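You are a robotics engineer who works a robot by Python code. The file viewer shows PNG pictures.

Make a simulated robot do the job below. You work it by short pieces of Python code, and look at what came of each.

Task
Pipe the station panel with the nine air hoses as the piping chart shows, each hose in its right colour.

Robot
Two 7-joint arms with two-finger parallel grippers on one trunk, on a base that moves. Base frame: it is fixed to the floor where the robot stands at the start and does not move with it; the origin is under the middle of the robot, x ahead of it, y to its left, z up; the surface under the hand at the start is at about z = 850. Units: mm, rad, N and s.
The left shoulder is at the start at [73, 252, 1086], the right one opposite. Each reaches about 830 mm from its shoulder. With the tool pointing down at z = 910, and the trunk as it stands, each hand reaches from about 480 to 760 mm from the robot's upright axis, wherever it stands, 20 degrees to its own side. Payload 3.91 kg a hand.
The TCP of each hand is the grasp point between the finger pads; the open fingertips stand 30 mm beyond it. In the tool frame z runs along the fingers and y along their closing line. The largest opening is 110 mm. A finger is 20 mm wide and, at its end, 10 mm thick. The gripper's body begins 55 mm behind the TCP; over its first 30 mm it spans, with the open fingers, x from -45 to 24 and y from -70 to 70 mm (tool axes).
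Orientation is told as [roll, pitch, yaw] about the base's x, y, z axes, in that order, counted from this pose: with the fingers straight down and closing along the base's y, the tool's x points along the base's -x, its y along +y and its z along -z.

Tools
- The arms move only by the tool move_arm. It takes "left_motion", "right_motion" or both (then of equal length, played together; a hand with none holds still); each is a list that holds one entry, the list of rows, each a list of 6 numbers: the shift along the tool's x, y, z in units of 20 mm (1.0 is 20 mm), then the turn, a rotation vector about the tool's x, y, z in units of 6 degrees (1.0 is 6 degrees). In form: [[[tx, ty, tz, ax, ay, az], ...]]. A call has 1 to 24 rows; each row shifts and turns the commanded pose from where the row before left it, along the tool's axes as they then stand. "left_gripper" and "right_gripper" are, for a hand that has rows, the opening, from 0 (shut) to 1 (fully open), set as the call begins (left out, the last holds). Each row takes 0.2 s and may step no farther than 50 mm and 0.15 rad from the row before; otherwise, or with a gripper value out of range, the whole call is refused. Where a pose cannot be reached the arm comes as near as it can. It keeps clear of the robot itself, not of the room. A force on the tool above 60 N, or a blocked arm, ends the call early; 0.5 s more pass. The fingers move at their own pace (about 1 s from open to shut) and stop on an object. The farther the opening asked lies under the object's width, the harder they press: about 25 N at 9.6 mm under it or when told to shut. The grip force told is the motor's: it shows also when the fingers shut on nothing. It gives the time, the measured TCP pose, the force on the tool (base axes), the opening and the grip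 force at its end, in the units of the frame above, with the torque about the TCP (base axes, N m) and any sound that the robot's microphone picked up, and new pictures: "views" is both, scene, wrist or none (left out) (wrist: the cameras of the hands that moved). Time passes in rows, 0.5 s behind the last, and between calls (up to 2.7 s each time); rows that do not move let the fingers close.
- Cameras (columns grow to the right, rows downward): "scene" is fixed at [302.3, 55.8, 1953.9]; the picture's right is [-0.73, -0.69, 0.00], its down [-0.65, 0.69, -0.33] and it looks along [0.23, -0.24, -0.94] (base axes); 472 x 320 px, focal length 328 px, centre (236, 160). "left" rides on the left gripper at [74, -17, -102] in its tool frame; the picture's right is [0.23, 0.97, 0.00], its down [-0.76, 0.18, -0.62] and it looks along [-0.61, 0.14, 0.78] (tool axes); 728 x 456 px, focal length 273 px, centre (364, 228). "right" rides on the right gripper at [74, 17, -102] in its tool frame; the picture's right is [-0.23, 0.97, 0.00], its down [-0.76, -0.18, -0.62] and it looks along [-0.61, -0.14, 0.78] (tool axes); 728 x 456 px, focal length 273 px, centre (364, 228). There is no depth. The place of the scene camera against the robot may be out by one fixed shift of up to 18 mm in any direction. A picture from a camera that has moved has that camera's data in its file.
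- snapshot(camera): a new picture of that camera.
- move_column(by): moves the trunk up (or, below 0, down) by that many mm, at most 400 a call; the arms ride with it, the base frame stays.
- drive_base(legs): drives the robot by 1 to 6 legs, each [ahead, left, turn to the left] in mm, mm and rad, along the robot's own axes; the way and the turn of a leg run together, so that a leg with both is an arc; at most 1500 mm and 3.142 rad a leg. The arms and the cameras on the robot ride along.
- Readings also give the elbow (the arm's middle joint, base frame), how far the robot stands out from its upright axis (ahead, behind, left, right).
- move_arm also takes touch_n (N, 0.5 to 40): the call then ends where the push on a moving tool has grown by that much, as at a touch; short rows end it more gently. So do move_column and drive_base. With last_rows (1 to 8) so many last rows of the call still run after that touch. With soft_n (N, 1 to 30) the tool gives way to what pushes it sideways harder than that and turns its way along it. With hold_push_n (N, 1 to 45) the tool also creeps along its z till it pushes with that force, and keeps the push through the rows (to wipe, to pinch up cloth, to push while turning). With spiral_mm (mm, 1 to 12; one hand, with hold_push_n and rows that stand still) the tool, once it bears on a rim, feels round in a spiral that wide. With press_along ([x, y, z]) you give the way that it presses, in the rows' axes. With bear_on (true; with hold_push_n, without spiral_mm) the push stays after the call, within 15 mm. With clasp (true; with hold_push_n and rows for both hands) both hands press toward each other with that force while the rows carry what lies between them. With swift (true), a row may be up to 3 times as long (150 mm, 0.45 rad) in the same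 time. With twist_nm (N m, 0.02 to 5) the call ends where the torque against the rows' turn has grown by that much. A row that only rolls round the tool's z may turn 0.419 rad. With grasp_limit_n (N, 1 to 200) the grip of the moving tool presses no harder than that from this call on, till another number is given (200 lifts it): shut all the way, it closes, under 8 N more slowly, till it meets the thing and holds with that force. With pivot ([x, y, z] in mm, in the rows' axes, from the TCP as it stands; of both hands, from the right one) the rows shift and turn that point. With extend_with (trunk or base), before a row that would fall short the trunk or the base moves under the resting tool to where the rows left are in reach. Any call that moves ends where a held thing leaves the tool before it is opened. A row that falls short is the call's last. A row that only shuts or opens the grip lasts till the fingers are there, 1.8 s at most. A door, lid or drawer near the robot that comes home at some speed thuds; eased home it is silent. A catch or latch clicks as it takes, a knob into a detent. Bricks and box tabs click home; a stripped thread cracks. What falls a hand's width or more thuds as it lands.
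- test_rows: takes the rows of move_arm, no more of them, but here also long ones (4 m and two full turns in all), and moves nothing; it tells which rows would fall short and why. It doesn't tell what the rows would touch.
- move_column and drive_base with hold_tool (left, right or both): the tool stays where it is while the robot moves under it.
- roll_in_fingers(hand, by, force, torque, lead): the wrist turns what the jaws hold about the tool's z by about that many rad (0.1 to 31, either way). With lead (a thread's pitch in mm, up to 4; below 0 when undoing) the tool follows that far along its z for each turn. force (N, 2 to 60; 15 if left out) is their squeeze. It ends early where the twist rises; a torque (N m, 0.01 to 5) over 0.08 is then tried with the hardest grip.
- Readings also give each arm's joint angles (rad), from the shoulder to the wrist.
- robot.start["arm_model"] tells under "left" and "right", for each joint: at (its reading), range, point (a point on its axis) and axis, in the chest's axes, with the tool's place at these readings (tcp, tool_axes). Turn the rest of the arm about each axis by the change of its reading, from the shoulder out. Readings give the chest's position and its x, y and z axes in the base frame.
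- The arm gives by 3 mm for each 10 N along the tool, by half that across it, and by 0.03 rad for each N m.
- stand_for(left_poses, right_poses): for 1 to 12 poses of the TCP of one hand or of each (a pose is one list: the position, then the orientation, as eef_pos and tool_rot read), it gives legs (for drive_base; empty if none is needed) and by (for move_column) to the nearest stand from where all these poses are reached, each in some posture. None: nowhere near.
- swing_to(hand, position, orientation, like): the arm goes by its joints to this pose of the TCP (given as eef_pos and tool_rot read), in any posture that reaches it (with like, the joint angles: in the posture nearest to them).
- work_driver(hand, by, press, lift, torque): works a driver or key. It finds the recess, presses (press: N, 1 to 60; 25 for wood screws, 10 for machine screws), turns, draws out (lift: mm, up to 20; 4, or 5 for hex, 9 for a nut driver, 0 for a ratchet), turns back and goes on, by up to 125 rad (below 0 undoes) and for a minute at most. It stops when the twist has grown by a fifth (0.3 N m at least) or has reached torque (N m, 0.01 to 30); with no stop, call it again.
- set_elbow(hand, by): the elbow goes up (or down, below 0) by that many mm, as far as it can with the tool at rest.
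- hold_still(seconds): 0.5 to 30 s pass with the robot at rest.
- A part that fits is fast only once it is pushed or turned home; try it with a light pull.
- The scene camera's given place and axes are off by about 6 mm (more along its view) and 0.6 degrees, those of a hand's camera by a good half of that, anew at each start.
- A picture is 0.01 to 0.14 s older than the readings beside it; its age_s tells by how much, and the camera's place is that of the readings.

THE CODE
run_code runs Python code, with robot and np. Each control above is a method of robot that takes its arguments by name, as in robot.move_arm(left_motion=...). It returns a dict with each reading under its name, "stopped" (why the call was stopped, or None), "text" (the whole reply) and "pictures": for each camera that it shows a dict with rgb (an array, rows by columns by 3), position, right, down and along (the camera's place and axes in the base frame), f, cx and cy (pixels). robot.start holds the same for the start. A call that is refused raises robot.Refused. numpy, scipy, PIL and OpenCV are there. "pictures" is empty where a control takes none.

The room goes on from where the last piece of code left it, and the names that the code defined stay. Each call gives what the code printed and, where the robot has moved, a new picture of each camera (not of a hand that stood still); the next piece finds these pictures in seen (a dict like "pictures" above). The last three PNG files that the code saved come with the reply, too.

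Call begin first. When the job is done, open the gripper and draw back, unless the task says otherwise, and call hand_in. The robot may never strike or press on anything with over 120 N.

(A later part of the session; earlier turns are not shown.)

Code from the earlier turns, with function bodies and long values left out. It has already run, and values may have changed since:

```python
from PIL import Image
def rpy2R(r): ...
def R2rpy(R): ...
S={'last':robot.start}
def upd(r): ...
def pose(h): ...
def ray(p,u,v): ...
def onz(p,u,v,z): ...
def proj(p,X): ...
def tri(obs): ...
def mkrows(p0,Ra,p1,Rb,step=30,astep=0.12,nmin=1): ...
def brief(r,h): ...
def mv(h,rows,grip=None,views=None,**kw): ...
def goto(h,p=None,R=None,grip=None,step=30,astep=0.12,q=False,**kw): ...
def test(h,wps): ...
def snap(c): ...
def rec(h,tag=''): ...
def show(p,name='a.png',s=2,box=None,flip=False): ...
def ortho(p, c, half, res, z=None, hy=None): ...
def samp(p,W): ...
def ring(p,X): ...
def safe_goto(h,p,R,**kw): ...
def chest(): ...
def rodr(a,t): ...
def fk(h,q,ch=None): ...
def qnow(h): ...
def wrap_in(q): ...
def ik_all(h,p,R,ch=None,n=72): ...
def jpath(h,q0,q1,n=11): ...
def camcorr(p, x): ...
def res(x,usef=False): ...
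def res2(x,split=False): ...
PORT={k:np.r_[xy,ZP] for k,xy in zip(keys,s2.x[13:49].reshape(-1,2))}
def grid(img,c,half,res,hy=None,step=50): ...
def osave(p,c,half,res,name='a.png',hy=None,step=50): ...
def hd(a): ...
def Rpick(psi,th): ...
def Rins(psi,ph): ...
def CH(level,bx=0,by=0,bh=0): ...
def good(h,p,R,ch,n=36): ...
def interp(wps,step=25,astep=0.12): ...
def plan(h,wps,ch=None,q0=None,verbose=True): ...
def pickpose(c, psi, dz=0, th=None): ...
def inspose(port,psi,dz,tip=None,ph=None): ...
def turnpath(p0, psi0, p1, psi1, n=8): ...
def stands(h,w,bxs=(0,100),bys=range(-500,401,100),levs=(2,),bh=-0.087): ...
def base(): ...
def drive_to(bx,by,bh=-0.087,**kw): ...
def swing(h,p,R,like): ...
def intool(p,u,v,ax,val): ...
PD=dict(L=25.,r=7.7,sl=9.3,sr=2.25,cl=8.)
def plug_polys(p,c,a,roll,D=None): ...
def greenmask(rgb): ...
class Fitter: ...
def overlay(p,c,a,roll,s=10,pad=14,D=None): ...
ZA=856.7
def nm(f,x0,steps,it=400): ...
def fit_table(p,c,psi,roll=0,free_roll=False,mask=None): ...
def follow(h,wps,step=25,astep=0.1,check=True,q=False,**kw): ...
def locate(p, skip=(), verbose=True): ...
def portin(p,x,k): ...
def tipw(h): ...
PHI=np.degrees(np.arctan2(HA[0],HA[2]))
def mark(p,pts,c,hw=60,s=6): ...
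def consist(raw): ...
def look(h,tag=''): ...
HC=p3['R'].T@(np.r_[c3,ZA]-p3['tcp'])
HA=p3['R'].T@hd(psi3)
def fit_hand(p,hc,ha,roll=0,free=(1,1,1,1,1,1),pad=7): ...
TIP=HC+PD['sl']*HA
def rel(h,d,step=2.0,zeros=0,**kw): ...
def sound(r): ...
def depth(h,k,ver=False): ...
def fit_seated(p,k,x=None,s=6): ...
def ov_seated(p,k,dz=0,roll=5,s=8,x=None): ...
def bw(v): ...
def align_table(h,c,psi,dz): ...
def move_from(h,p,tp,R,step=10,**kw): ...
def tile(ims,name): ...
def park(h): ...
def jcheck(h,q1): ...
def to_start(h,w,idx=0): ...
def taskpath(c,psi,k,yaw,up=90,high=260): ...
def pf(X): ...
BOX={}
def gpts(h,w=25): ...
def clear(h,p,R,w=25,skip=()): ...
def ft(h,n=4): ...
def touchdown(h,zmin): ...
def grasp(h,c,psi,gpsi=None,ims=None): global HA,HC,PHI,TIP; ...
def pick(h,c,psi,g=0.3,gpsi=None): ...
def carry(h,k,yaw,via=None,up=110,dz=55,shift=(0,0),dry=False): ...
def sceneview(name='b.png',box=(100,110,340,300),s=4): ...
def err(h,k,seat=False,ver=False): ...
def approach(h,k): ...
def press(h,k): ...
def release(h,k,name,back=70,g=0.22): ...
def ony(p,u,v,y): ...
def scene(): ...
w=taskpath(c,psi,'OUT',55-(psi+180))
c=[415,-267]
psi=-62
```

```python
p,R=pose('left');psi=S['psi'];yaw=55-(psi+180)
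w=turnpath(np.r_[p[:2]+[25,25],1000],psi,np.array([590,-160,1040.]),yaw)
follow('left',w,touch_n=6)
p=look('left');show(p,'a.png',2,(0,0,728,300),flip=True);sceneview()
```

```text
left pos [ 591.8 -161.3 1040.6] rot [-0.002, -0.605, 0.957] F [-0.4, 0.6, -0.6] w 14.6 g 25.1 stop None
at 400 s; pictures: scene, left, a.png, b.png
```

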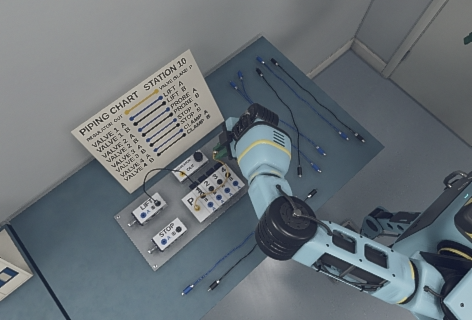

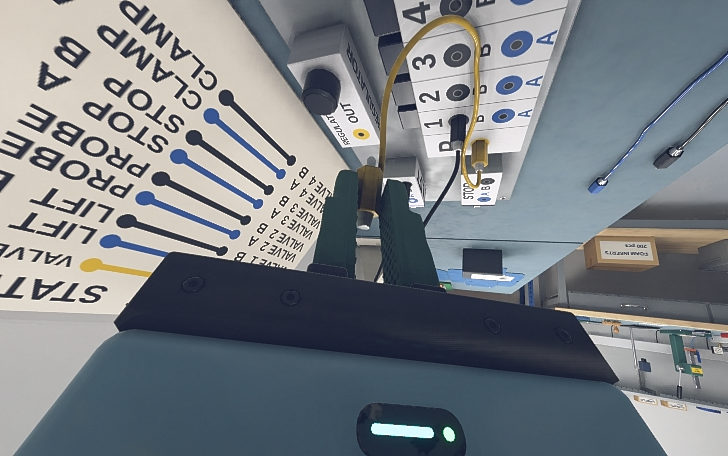

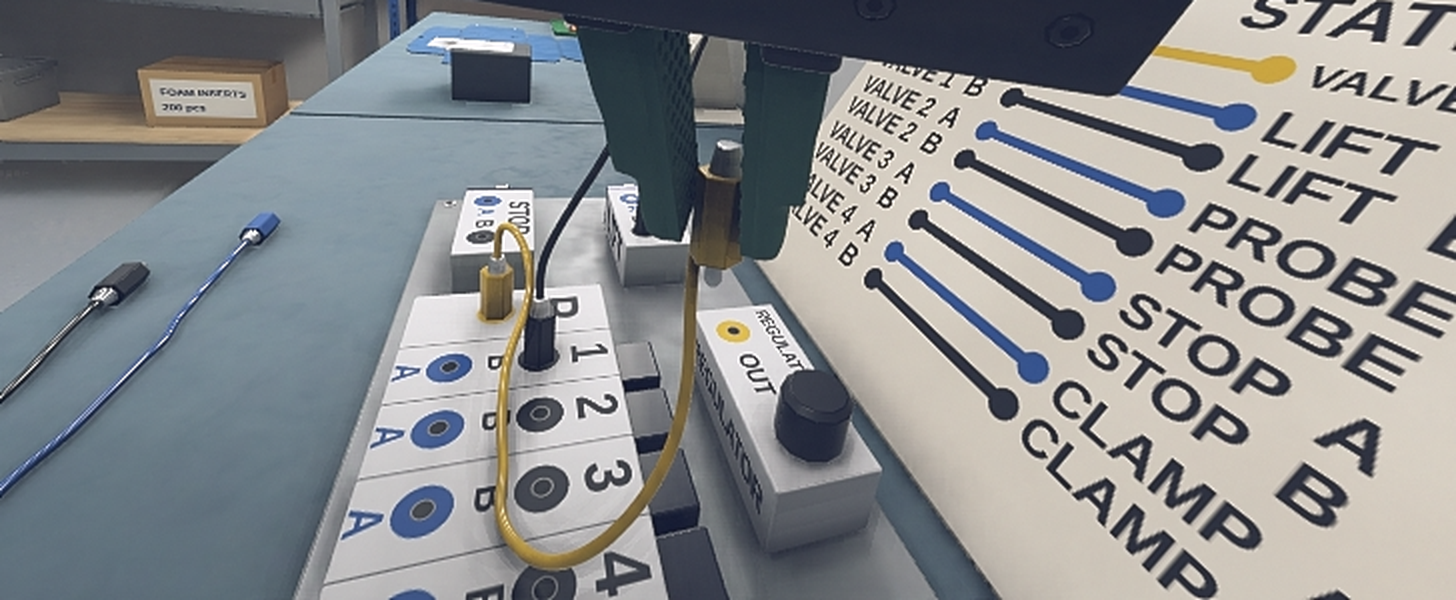

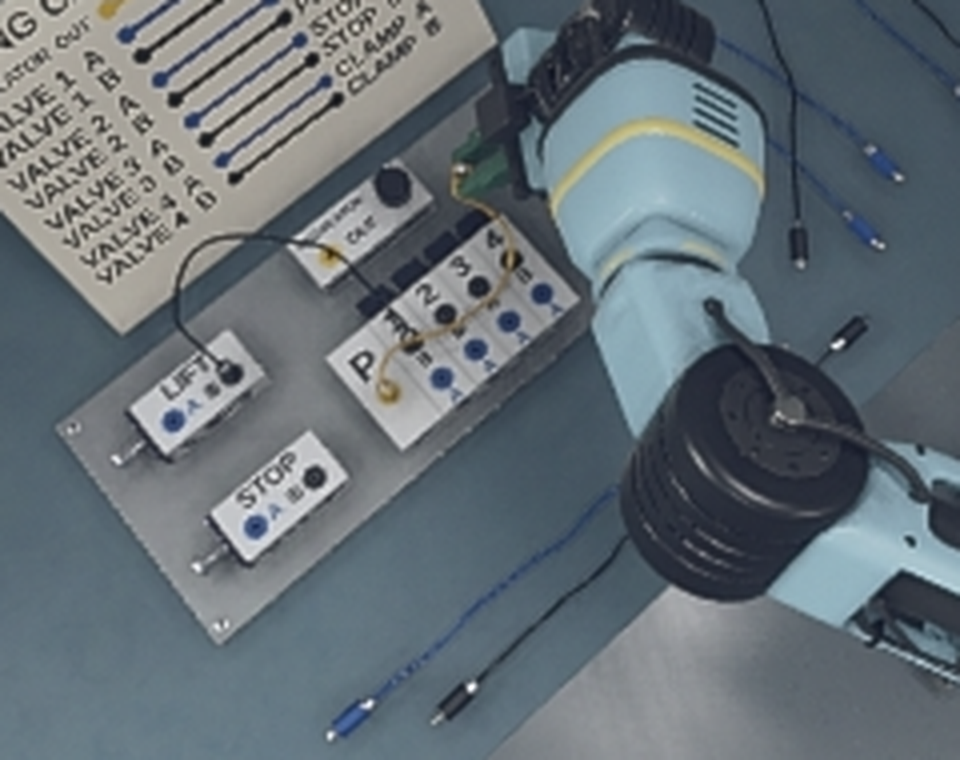

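```python
p,R=pose('left');ps=-115
w=turnpath(pickpose([402,-262],ps,90)[0],ps,p,55-(ps+180))[::-1]
follow('left',w[1:],touch_n=5)
p=look('left');show(p,'a.png',3,(100,100,500,300));sceneview()
```

```text
left pos [ 416.6 -229.8  964.9] rot [-0.005, 0.96, 1.132] F [-0.4, -0.3, -0.1] w 14.6 g 25.3 stop None
at 409 s; pictures: scene, left, a.png, b.png
```

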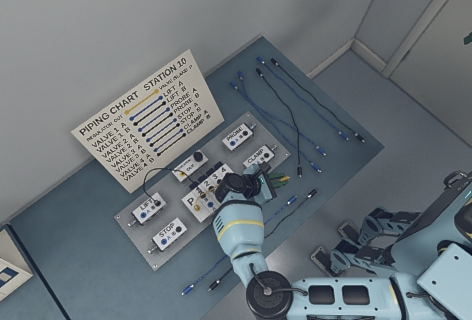

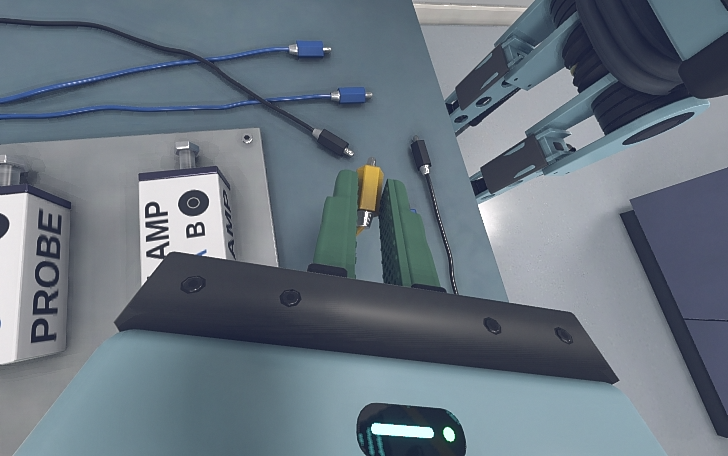

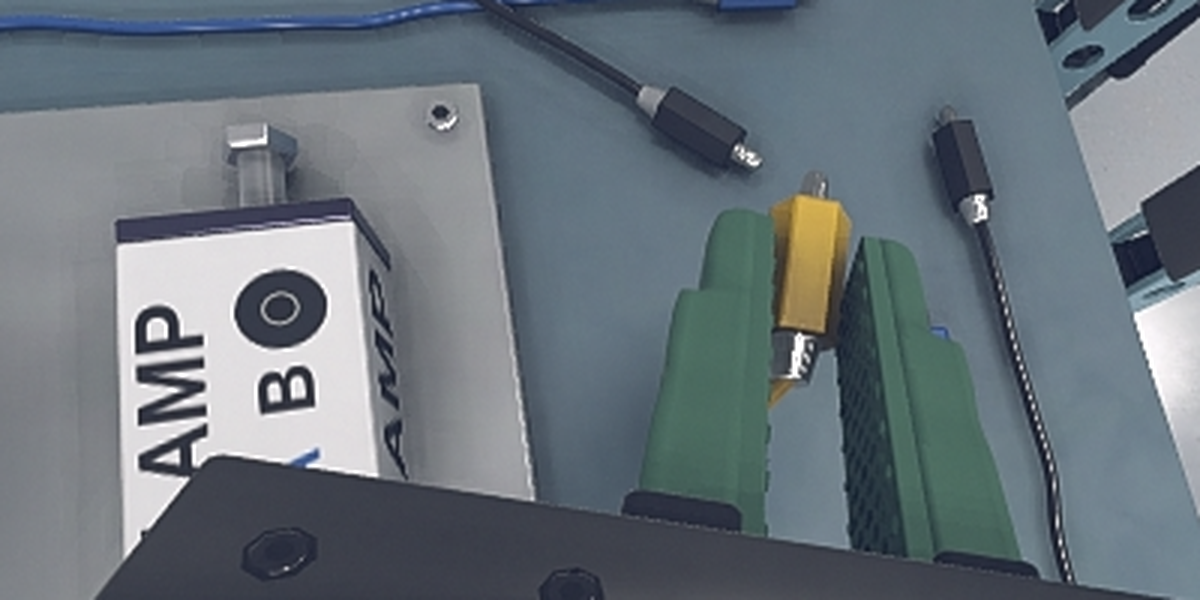

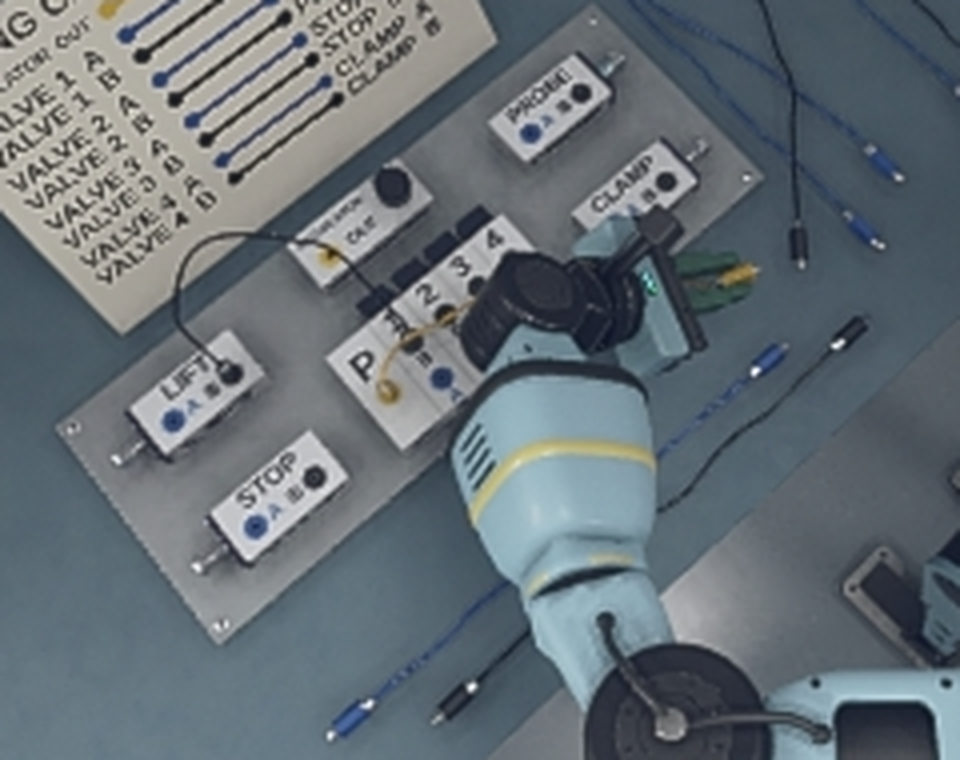

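```python
ims=[]
for i in range(6):
    r=rel('left',hd(-119)*10,step=3,zeros=3,touch_n=3.5);F=np.array(r.get('left_mean force',r['left_ft_force']))
    p=look('left');ims.append(np.array(Image.fromarray(p['rgb']).crop((330,150,410,285)).resize((240,405),Image.BICUBIC)));print(F,r['stopped'],np.linalg.norm(p['tcp']+p['R']@(HC-34*HA)-PORT['P']-[0,0,34]))
    if np.linalg.norm(F)>0.9 or r['stopped']:break
rel('left',-hd(-119)*50,step=8,zeros=3)
p=look('left');ims.append(np.array(Image.fromarray(p['rgb']).crop((330,150,410,285)).resize((240,405),Image.BICUBIC)))
tile(ims,'a.png')
```

```text
[ 0.26 -0.25 -0.16] None 278.96169066572224
[-0.02  0.03 -0.18] None 289.1551015960105
[-0.2   0.12 -0.25] None 298.1002858069161
[ 0.17 -0.12  0.23] None 308.4901637456988
[-0.07  0.36 -0.15] None 317.7771602071455
[ 0.19  0.63 -0.32] None 327.6101465761651
at 425 s; pictures: scene, left, a.png
```

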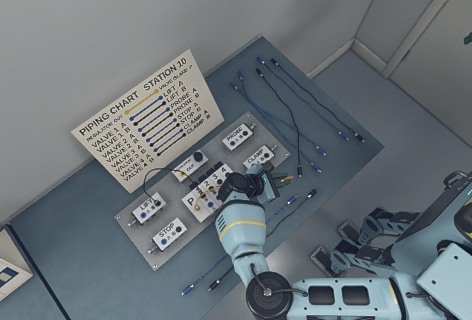

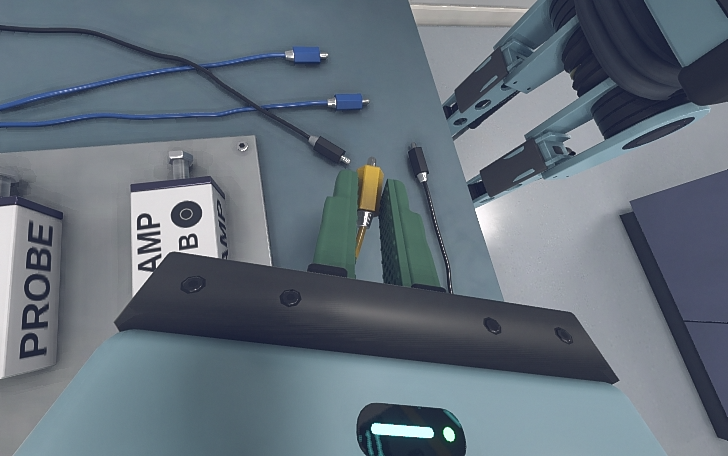

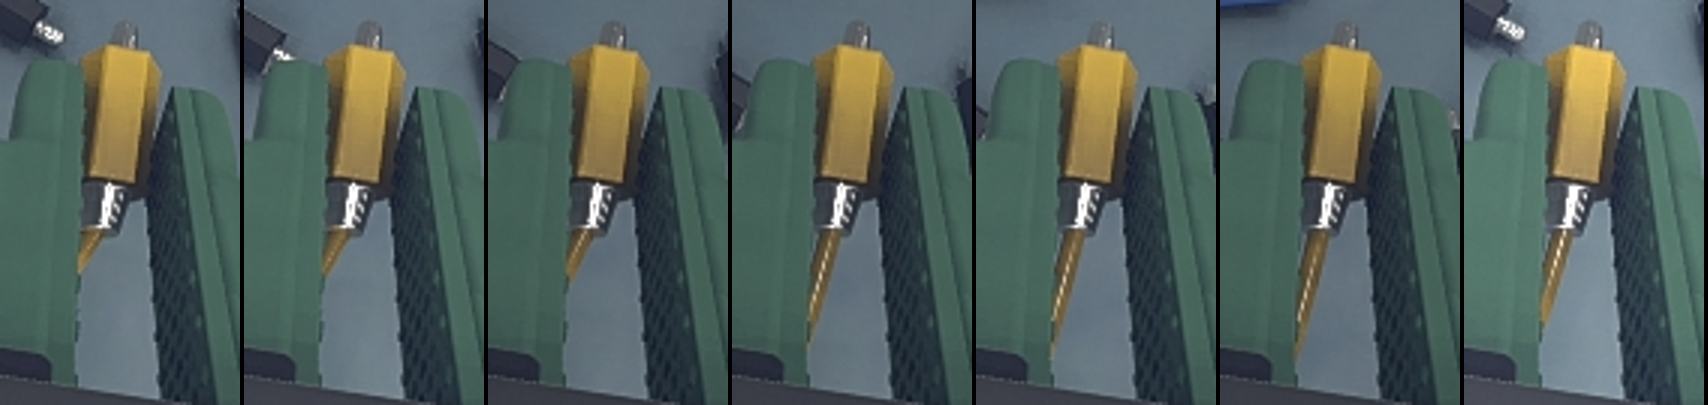

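```python
p,R=pose('left');psi=np.degrees(np.arctan2(R[1,2],R[0,2]));yaw=55-(psi+180)
w=turnpath(p+[15,25,10],psi,np.array([590,-160,1030.]),yaw)
follow('left',w,touch_n=6)
p=look('left');show(p,'a.png',2,(0,0,728,300),flip=True);sceneview()
```

```text
left pos [ 590.3 -159.9 1030.4] rot [-0.002, -0.612, 0.961] F [-0.2, 0.0, -0.2] w 14.5 g 25.0 stop None
at 434 s; pictures: scene, left, a.png, b.png
```

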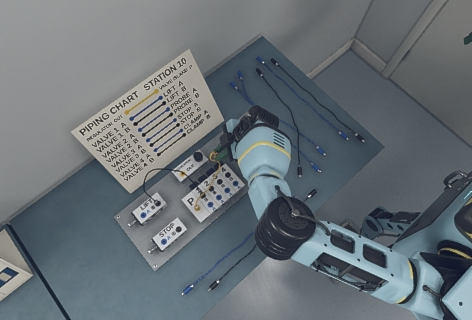

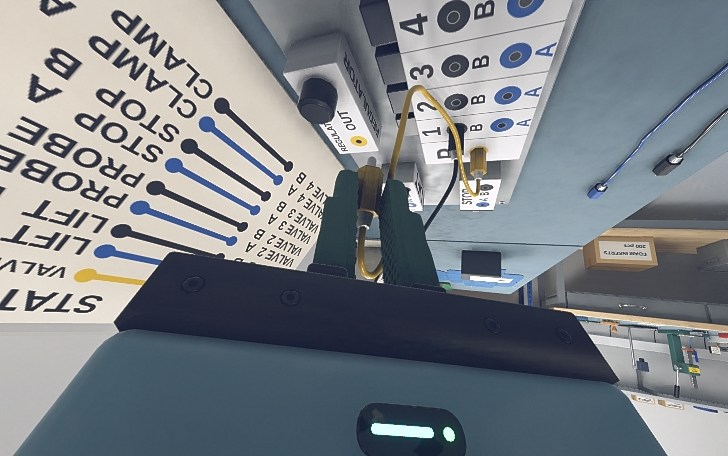

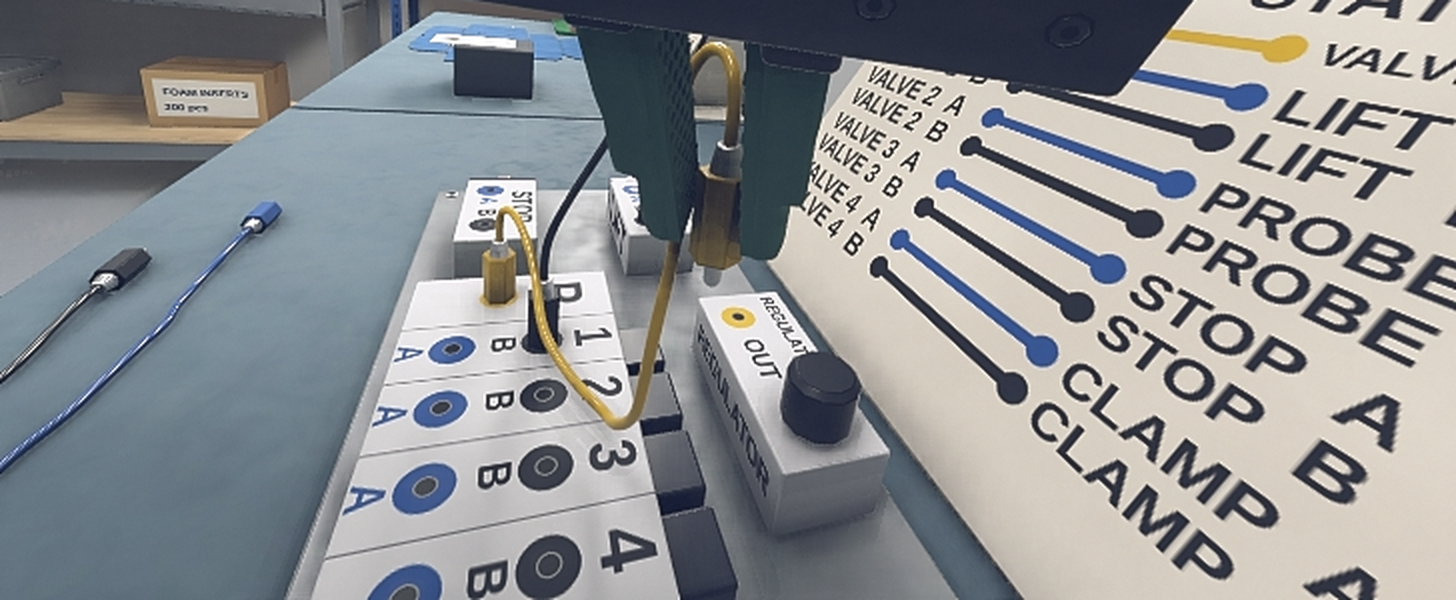

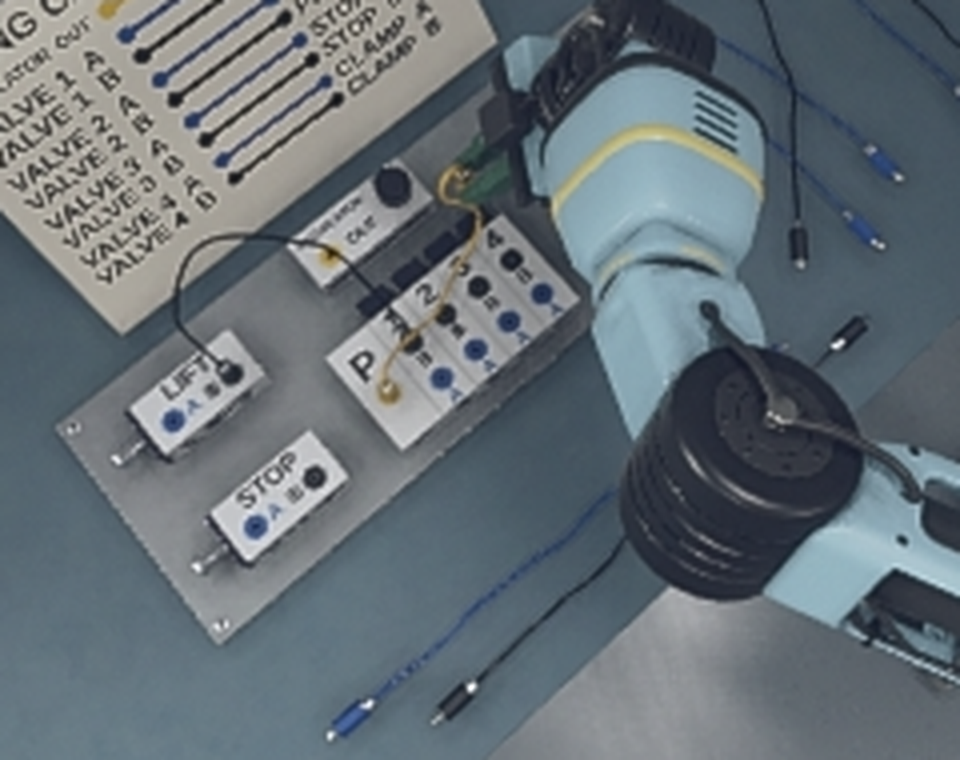

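```python
S['pi']=55
r=follow('left',[inspose(PORT['OUT'],55,100,TIP,PHI),inspose(PORT['OUT'],55,40,TIP,PHI)],step=10,touch_n=6)
p=look('left');show(p,'a.png',2,(0,0,728,300),flip=True);sceneview()
print(fit_hand(p,HC,HA)[:2],HC)
```

```text
left pos [658.6 -62.3 976.8] rot [0.004, -0.627, 0.958] F [-0.7, 0.1, 0.5] w 14.5 g 24.5 stop None
(array([ 5.76,  0.22, 40.46, 35.36,  0.85, -5.37]), np.float64(44.6121701804956)) [ 5.85 -1.05 40.58]
at 442 s; pictures: scene, left, a.png, b.png
```

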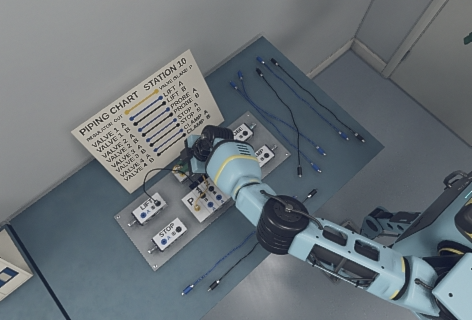

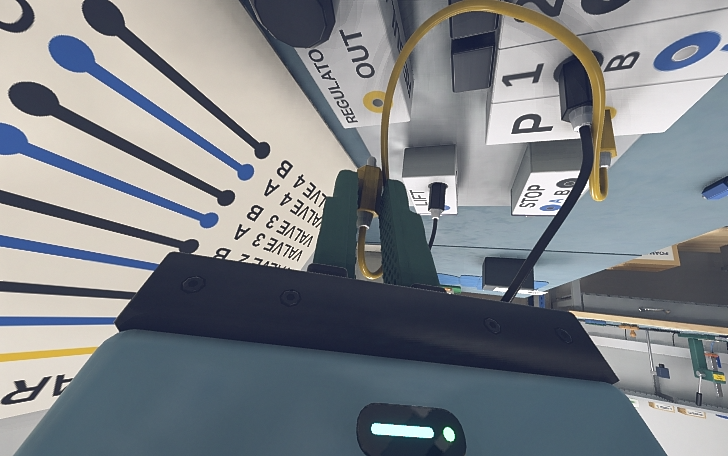

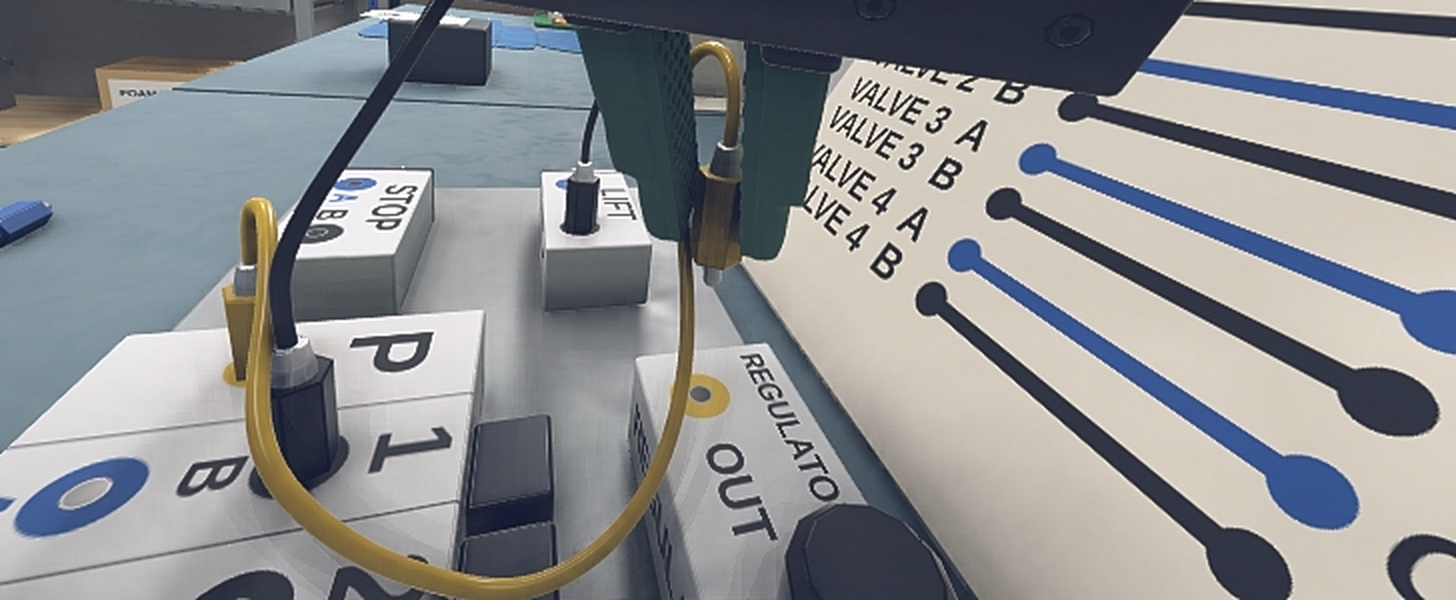

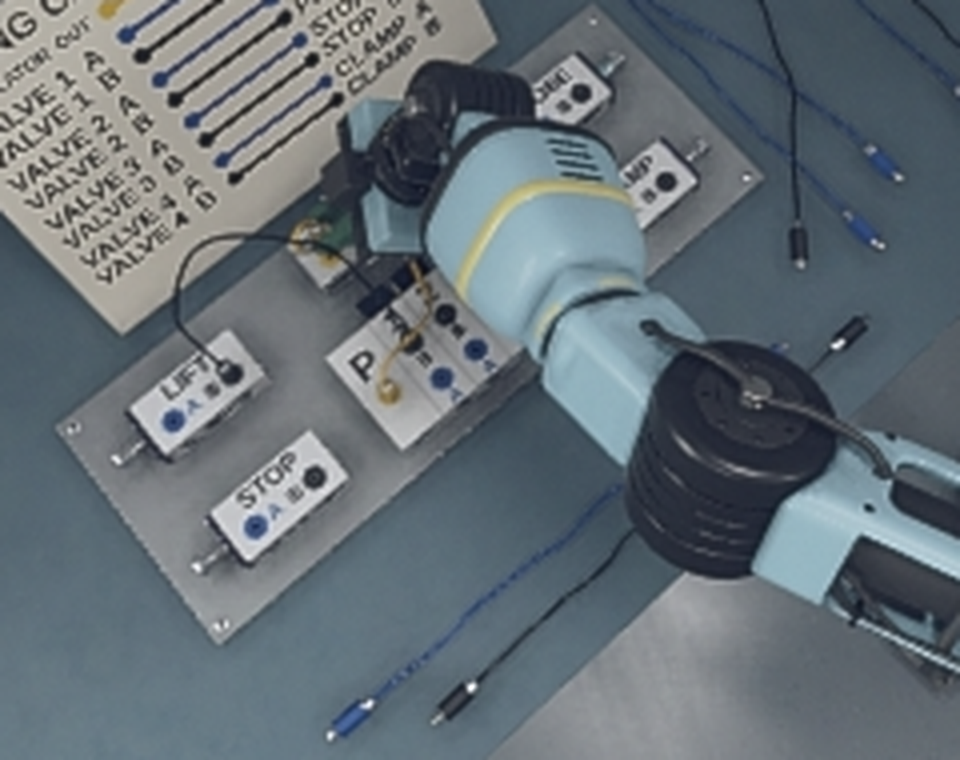

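```python
HC[1]=-0.3;TIP=HC+PD['sl']*HA
approach('left','OUT')
```

```text
rings ['1A'] d [-0.06 -0.87 -0.22] rot [0.0002, 0.0001, -0.0001] rms 0.0
rings ['2B', 'STOPB', 'OUT'] d [-0.08 -0.04  0.39] rot [0.0003, 0.0009, 0.0001] rms 0.01
d [ 0.37 -0.94 15.21]
rings ['2B', 'STOPB'] d [ 1.19 -1.36 -0.49] rot [0.0005, 0.0002, 0.0008] rms 0.0
d [-0.13  0.03  5.78]
at 447 s; pictures: scene, left, a.png
```

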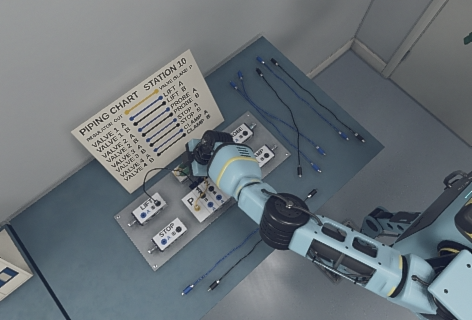

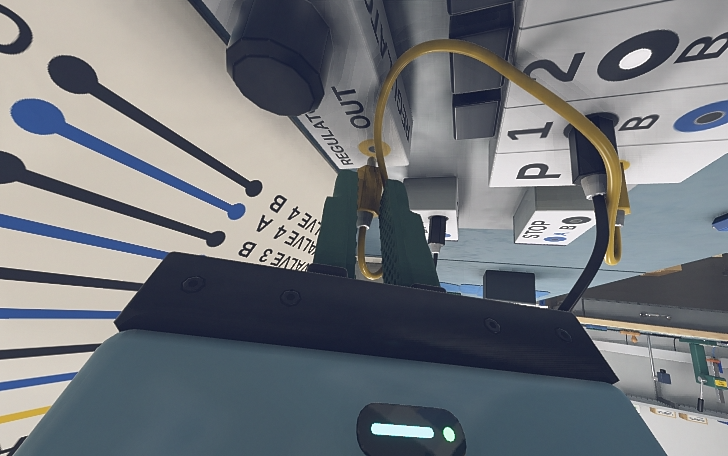

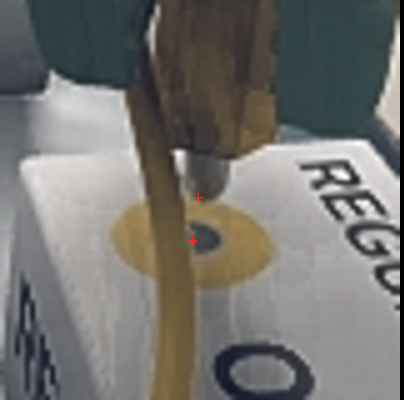

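```python
p,R=pose('left');print(clear('left',p+[-32,15,0],R,15))
ims=[]
rel('left',[-32,15,0],step=5,touch_n=5);p=look('left');ims.append(np.array(Image.fromarray(p['rgb']).crop((280,20,520,260)).resize((600,600),Image.BICUBIC))[::-1,::-1])
rel('left',[32,-15,0],step=5,touch_n=5);p=look('left');ims.append(np.array(Image.fromarray(p['rgb']).crop((280,20,520,260)).resize((600,600),Image.BICUBIC))[::-1,::-1])
tile(ims,'a.png')
```

```text
{'finger': (21.4, 'REG'), 'body': (47.4, 'plug1B'), 'cam': (64.2, 'island')}
at 454 s; pictures: scene, a.png
```

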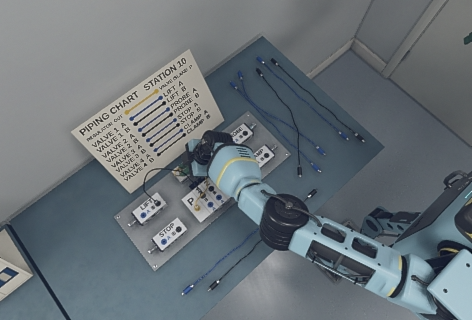

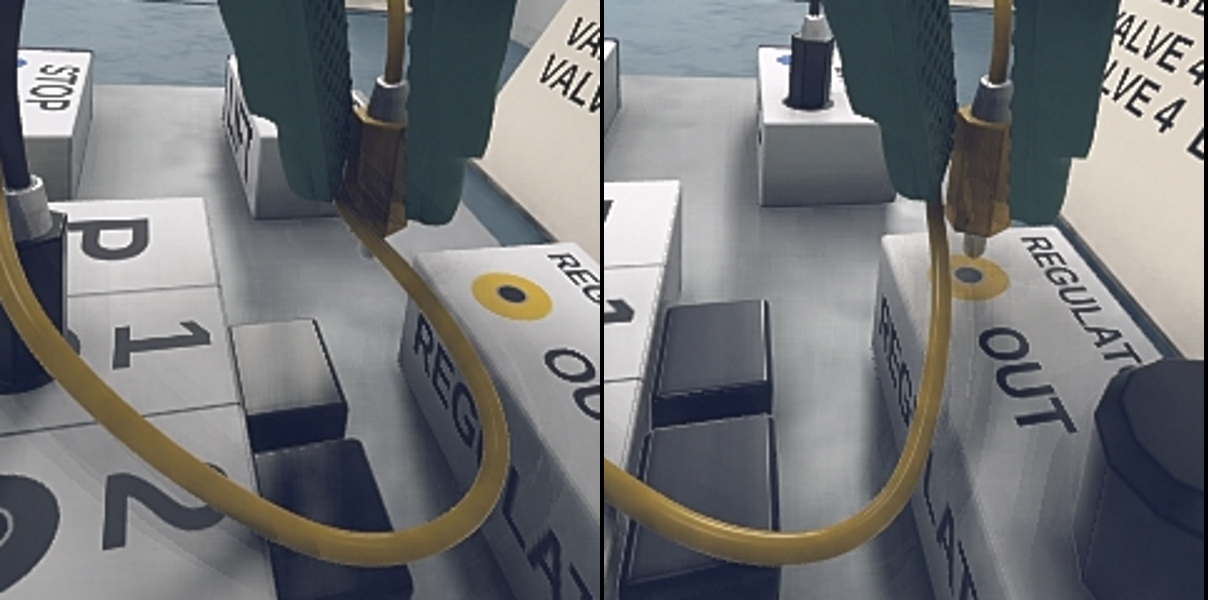

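```python
HC[1]=-0.8;TIP=HC+PD['sl']*HA
def fine(h,k):
    for i in range(3):
        p,d,P_=err(h,k,ver=(i==0));print('d',d)
        if np.linalg.norm(d[:2])<0.6:break
        rel(h,[-d[0],-d[1],0],zeros=1)
    t=p['tcp']+p['R']@TIP;S['ims']=[mark(p,[t,np.r_[t[:2],P_[2]]],t,40,5)[::-1,::-1]];S['d']=d
    tile(S['ims'],'a.png');return True
if fine('left','OUT') and press('left','OUT'):
    release('left','OUT','Y')
    p,R=pose('left');follow('left',[(p-R[:,2]*40+[-20,-20,0],R),(np.array([480,-200,1120.]),Rins(30,20))],touch_n=5)
    p=look('left');show(p,'c.png',2,(0,0,728,300),flip=True);sceneview()
```

```text
rings ['2B', 'STOPA'] d [ 0.57 -0.45  0.38] rot [-0.0007, -0.0, 0.0002] rms 0.01
d [0.52 0.14 5.39]
dz -10.4 F [-0.95  0.35  4.89] d [ 0.09  0.13 -3.18] [] 
dz -8 F [-1.77  0.42  8.7 ] d [-0.02  0.46 -9.35] ['heard: snap'] 
dz -3 F [-2.89  1.33 13.99] d [ 0.25 -0.14 -9.21] [] 
dz -3 F [-4.22  0.73 18.64] d [ 0.1   0.49 -9.61] [] 
unloaded [-0.92  0.49  1.25] [ 0.43 -0.5  -9.03]
left pos [636.2 -96.8 983.9] rot [-0.006, -0.629, 0.964] F [-0.3, 1.0, -0.6] w 24.5 g 0.0 stop None
left pos [ 480.7 -198.3 1121.9] rot [0.004, -0.346, 0.524] F [0.3, 0.0, 0.0] w 24.5 g 0.1 stop None
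at 484 s; pictures: scene, left, a.png, c.png, b.png
```

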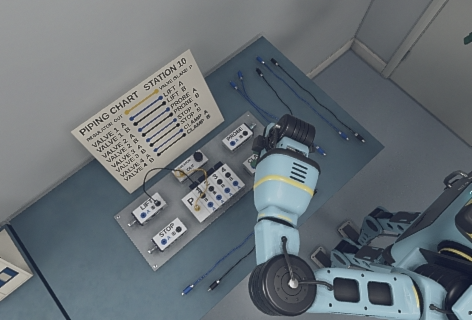

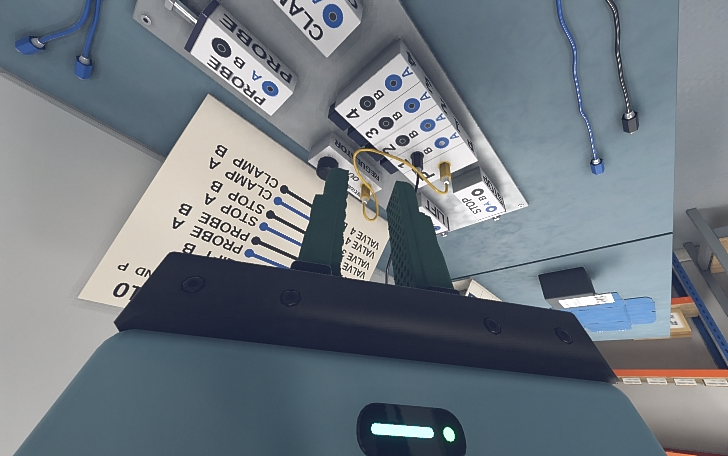

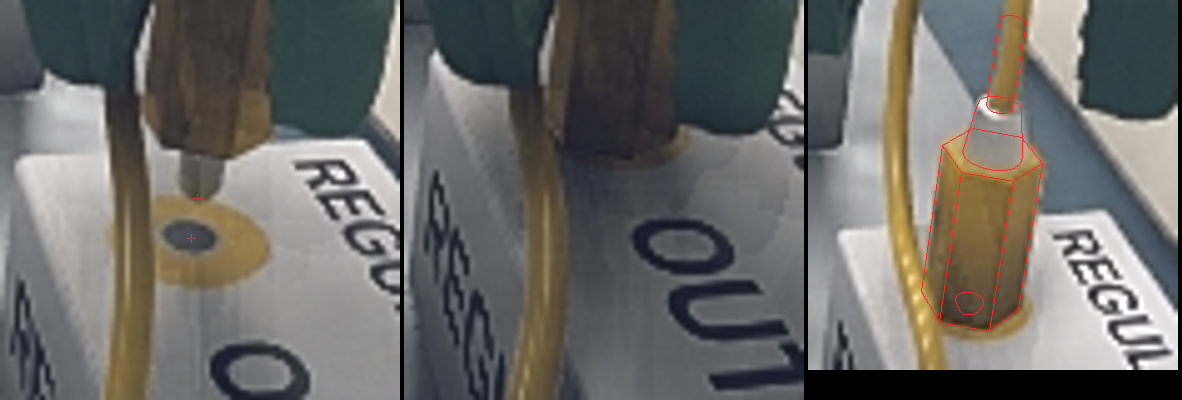

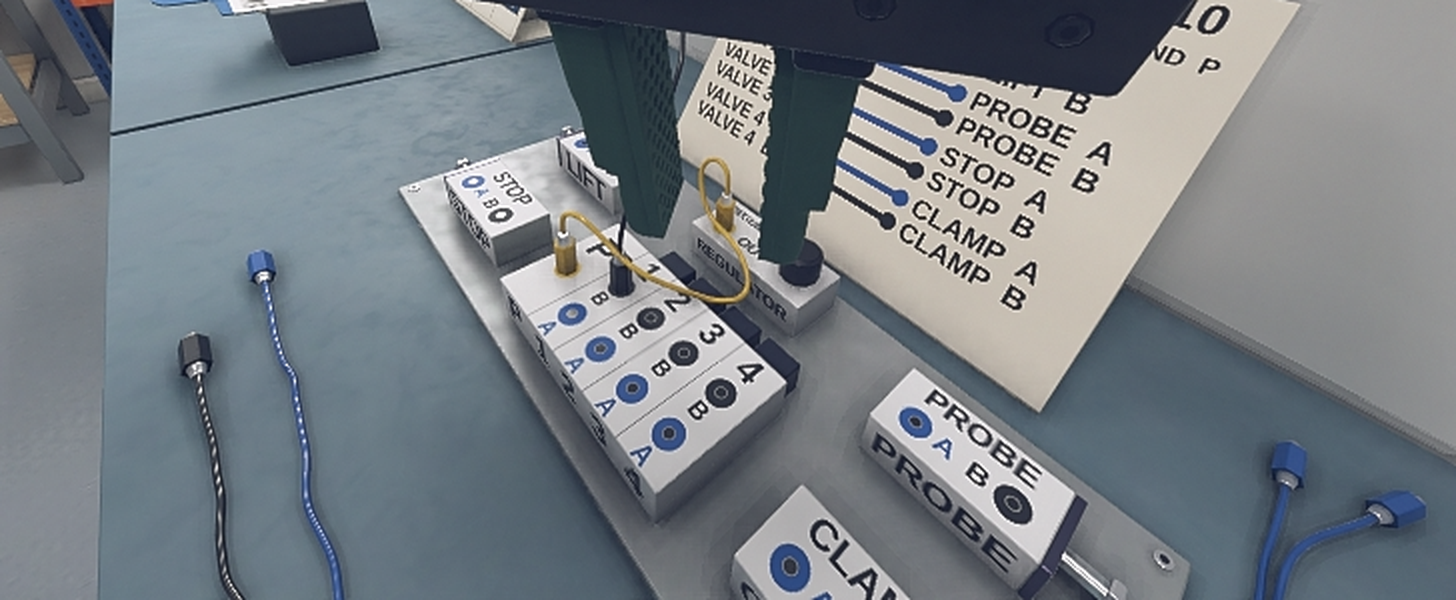

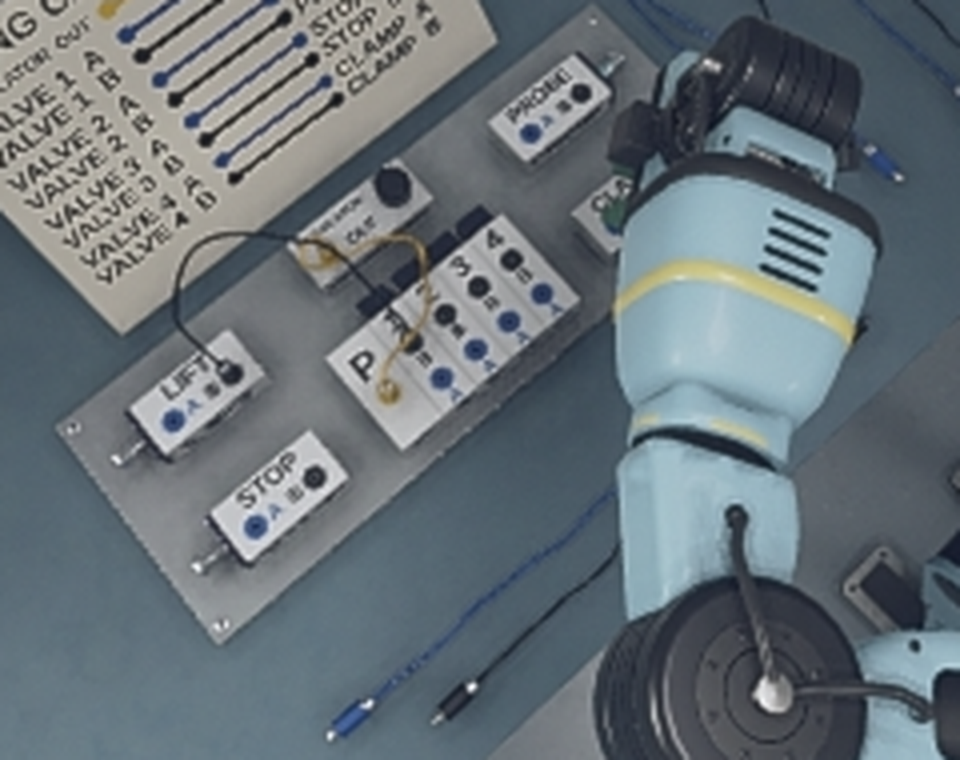

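```python
c=[783,-541];psi=-15
for pi in(85,60,30,-5):
    w=taskpath(c,psi,'PROBEB',pi-(psi+180),high=200);print(pi,clear('right',*inspose(PORT['PROBEB'],pi,-9.4)))
    for h in('left','right'):print('  ',h,stands(h,w,bxs=(0,50,100),bys=range(-800,1,100),levs=(1,2))[:3])
```

```text
85 {'finger': (4.9, 'PROBE'), 'body': (75.3, 'PROBErod'), 'cam': (92.9, 'table')}
   left [(np.float64(0.42), 1, 50, -800, [2.0, 0.8, -1.6, 1.3, -2.0, 0.7, 0.5]), (np.float64(0.38), 2, 100, -800, [1.5, 0.8, -1.5, 1.3, -2.1, 0.6, 0.5]), (np.float64(0.37), 1, 100, -800, [1.7, 0.9, -1.1, 1.6, -2.2, 0.9, 0.5])]
   right [(np.float64(0.63), 2, 100, -100, [1.6, 0.8, -1.6, 1.3, 0.7, -0.8, -2.1]), (np.float64(0.57), 1, 100, -200, [2.1, 0.8, -1.7, 1.6, 0.7, -1.1, -1.9]), (np.float64(0.57), 2, 100, -200, [1.5, 0.6, -1.5, 1.3, 0.6, -1.0, -2.0])]
60 {'finger': (4.9, 'PROBE'), 'body': (67.9, 'CLAMP'), 'cam': (84.0, 'CLAMProd')}
   left [(np.float64(0.45), 1, 50, -800, [2.0, 0.8, -1.6, 1.3, -2.0, 0.7, 0.5]), (np.float64(0.37), 1, 100, -800, [1.7, 0.9, -1.1, 1.6, -2.2, 0.9, 0.5]), (np.float64(0.36), 1, 50, -500, [2.1, 0.2, -1.8, 1.2, -2.2, 0.9, 1.1])]
   right [(np.float64(0.64), 2, 100, -100, [1.6, 0.8, -1.6, 1.3, 0.7, -0.8, -2.1]), (np.float64(0.56), 1, 50, -100, [2.0, 0.8, -1.6, 1.3, 0.9, -0.9, -2.2]), (np.float64(0.56), 1, 100, -200, [2.1, 0.8, -1.7, 1.6, 0.7, -1.1, -1.9])]
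30 {'finger': (4.9, 'PROBE'), 'body': (66.5, 'CLAMP'), 'cam': (62.3, 'CLAMProd')}
   left [(np.float64(0.37), 1, 50, -500, [2.1, 0.2, -1.8, 1.2, -2.2, 0.9, 1.1]), (np.float64(0.37), 1, 100, -800, [1.7, 0.9, -1.1, 1.6, -2.2, 0.9, 0.5]), (np.float64(0.3), 1, 50, -800, [2.0, 0.8, -1.6, 1.3, -2.0, 0.7, 0.5])]
   right [(np.float64(0.6), 2, 100, -100, [1.6, 0.8, -1.6, 1.3, 0.7, -0.8, -2.1]), (np.float64(0.52), 1, 50, -100, [2.0, 0.8, -1.6, 1.3, 0.9, -0.9, -2.2]), (np.float64(0.52), 1, 50, 0, [2.2, 0.9, -1.9, 1.2, 1.1, -0.6, -2.4])]
-5 {'finger': (4.9, 'PROBE'), 'body': (67.1, 'CLAMP'), 'cam': (53.3, 'CLAMP')}
   left [(np.float64(0.37), 1, 50, -500, [2.1, 0.2, -1.8, 1.2, -2.2, 0.9, 1.1]), (np.float64(0.29), 1, 50, -700, [2.1, 0.7, -1.8, 1.4, -2.1, 0.7, 0.9]), (np.float64(0.23), 1, 50, -600, [2.2, 0.4, -1.9, 1.3, -2.2, 0.7, 1.1])]
   right [(np.float64(0.57), 2, 100, -100, [1.6, 0.8, -1.6, 1.3, 0.7, -0.8, -2.1]), (np.float64(0.5), 1, 50, 0, [2.2, 0.9, -1.9, 1.2, 1.1, -0.6, -2.4]), (np.float64(0.5), 2, 100, 0, [1.7, 0.9, -1.9, 1.1, 1.0, -0.5, -2.3])]
at 484 s; pictures: none, as the robot has not moved
```

```python
park('left');park('right')
drive_to(15,-130);drive_to(100,-130,touch_n=10)
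print(S['last']['stands out'])
w=taskpath(c,psi,'PROBEB',85-(psi+180),high=200)
if to_start('right',w):
    follow('right',[pickpose(c,psi,50)],grip=0.4,touch_n=6)
    p=look('right');c,psi,f=fit_table(p,c,psi);print(c,psi,f);Image.fromarray(overlay(p,np.r_[c,ZA],hd(psi),0,s=4)).save('a.png')
```

```text
base [   7.2 -125.9   -0.1] None
base [  89.3 -136.6   -0.1] None
[371.0, 280.0, 652.0, 650.0]
0.63 [ 1.52  0.72 -1.52  1.3   0.64 -0.86 -2.04] -> [ 1.32  0.52 -1.46  1.14  1.87 -1.06 -1.15]
0.06 [ 1.84  0.66 -2.08  1.3  -2.37  0.69  1.4 ] -> [ 1.37  0.52 -1.56  1.14 -1.19  1.01  1.97]
lowest on way 1058.0
right pos [ 748.3 -531.3 1076.2] rot [-0.002, 0.958, 2.876] F [0.0, 0.1, 0.0] w 24.6 g 0.0 stop None
[ 1.53  0.71 -1.52  1.3   0.64 -0.86 -2.04]
right pos [ 748.1 -531.7  923.8] rot [-0.002, 0.958, 2.876] F [-0.9, -0.5, -0.2] w 43.6 g 0.1 stop None
[ 781.3  -540.56] -15.688048079251084 20.240803331126852
at 504 s; pictures: scene, right, left, a.png
```

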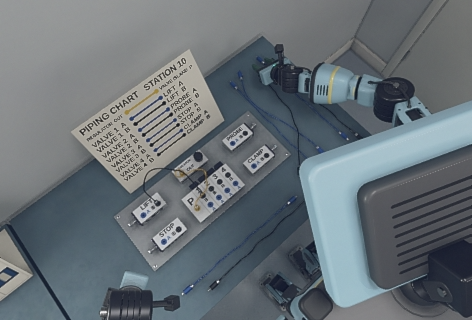

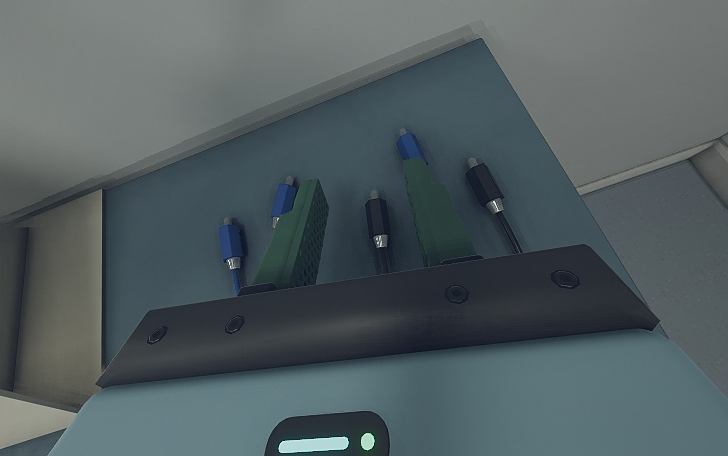

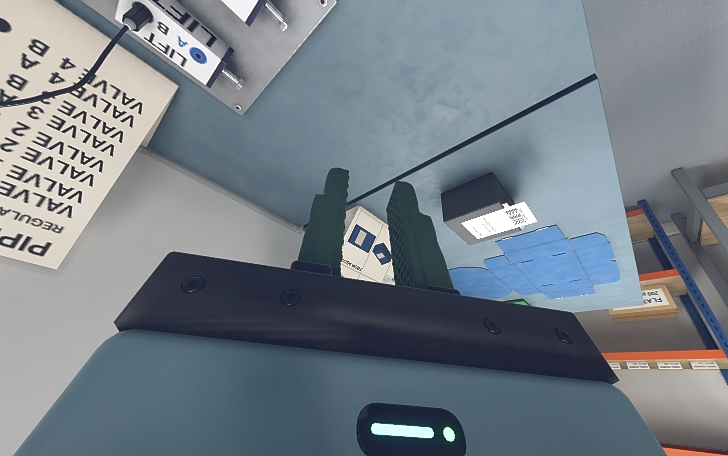

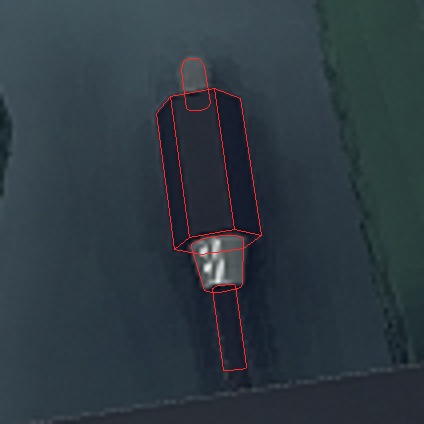

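```python
BOX['wall']=np.array([[928,-2000,0],[1200,2000,2500]])
if pick('right',c,psi,g=0.28):
    psi=S['psi'];r=carry('right','PROBEB',85-(psi+180),up=100,shift=(-70,25),via=(0,-20,0))
    p=look('right');show(p,'c.png',2,(0,0,728,300),flip=True);sceneview(box=(160,40,400,230))
```

```text
fit [ 781.34 -540.6 ] -15.8 20.0 {'finger': (101.8, 'wall'), 'body': (20.3, 'table'), 'cam': (129.8, 'table')}
fit [ 782.14 -540.  ] -15.7 20.5
touch [-1.63, -0.86, 2.35] z 875.9 hc [ 4.52  0.28 40.32] -15.3
width 14.5 25.2 HC [ 3.92 -0.71 40.07] [ 0.58 -0.02  0.82]
in hand [ 4.12 -0.71 40.23 36.85 -0.32 -0.26] 23.6 None
min clearance (68.2, 'PROBE') ins {'finger': (4.5, 'PROBE'), 'body': (73.5, 'PROBErod'), 'cam': (88.0, 'table')} psi 84
right pos [ 618.3 -319.9  990.4] rot [-0.001, -0.645, 1.469] F [-1.1, 0.3, -0.5] w 14.5 g 24.8 stop None
at 530 s; pictures: scene, right, a.png, c.png, b.png
```

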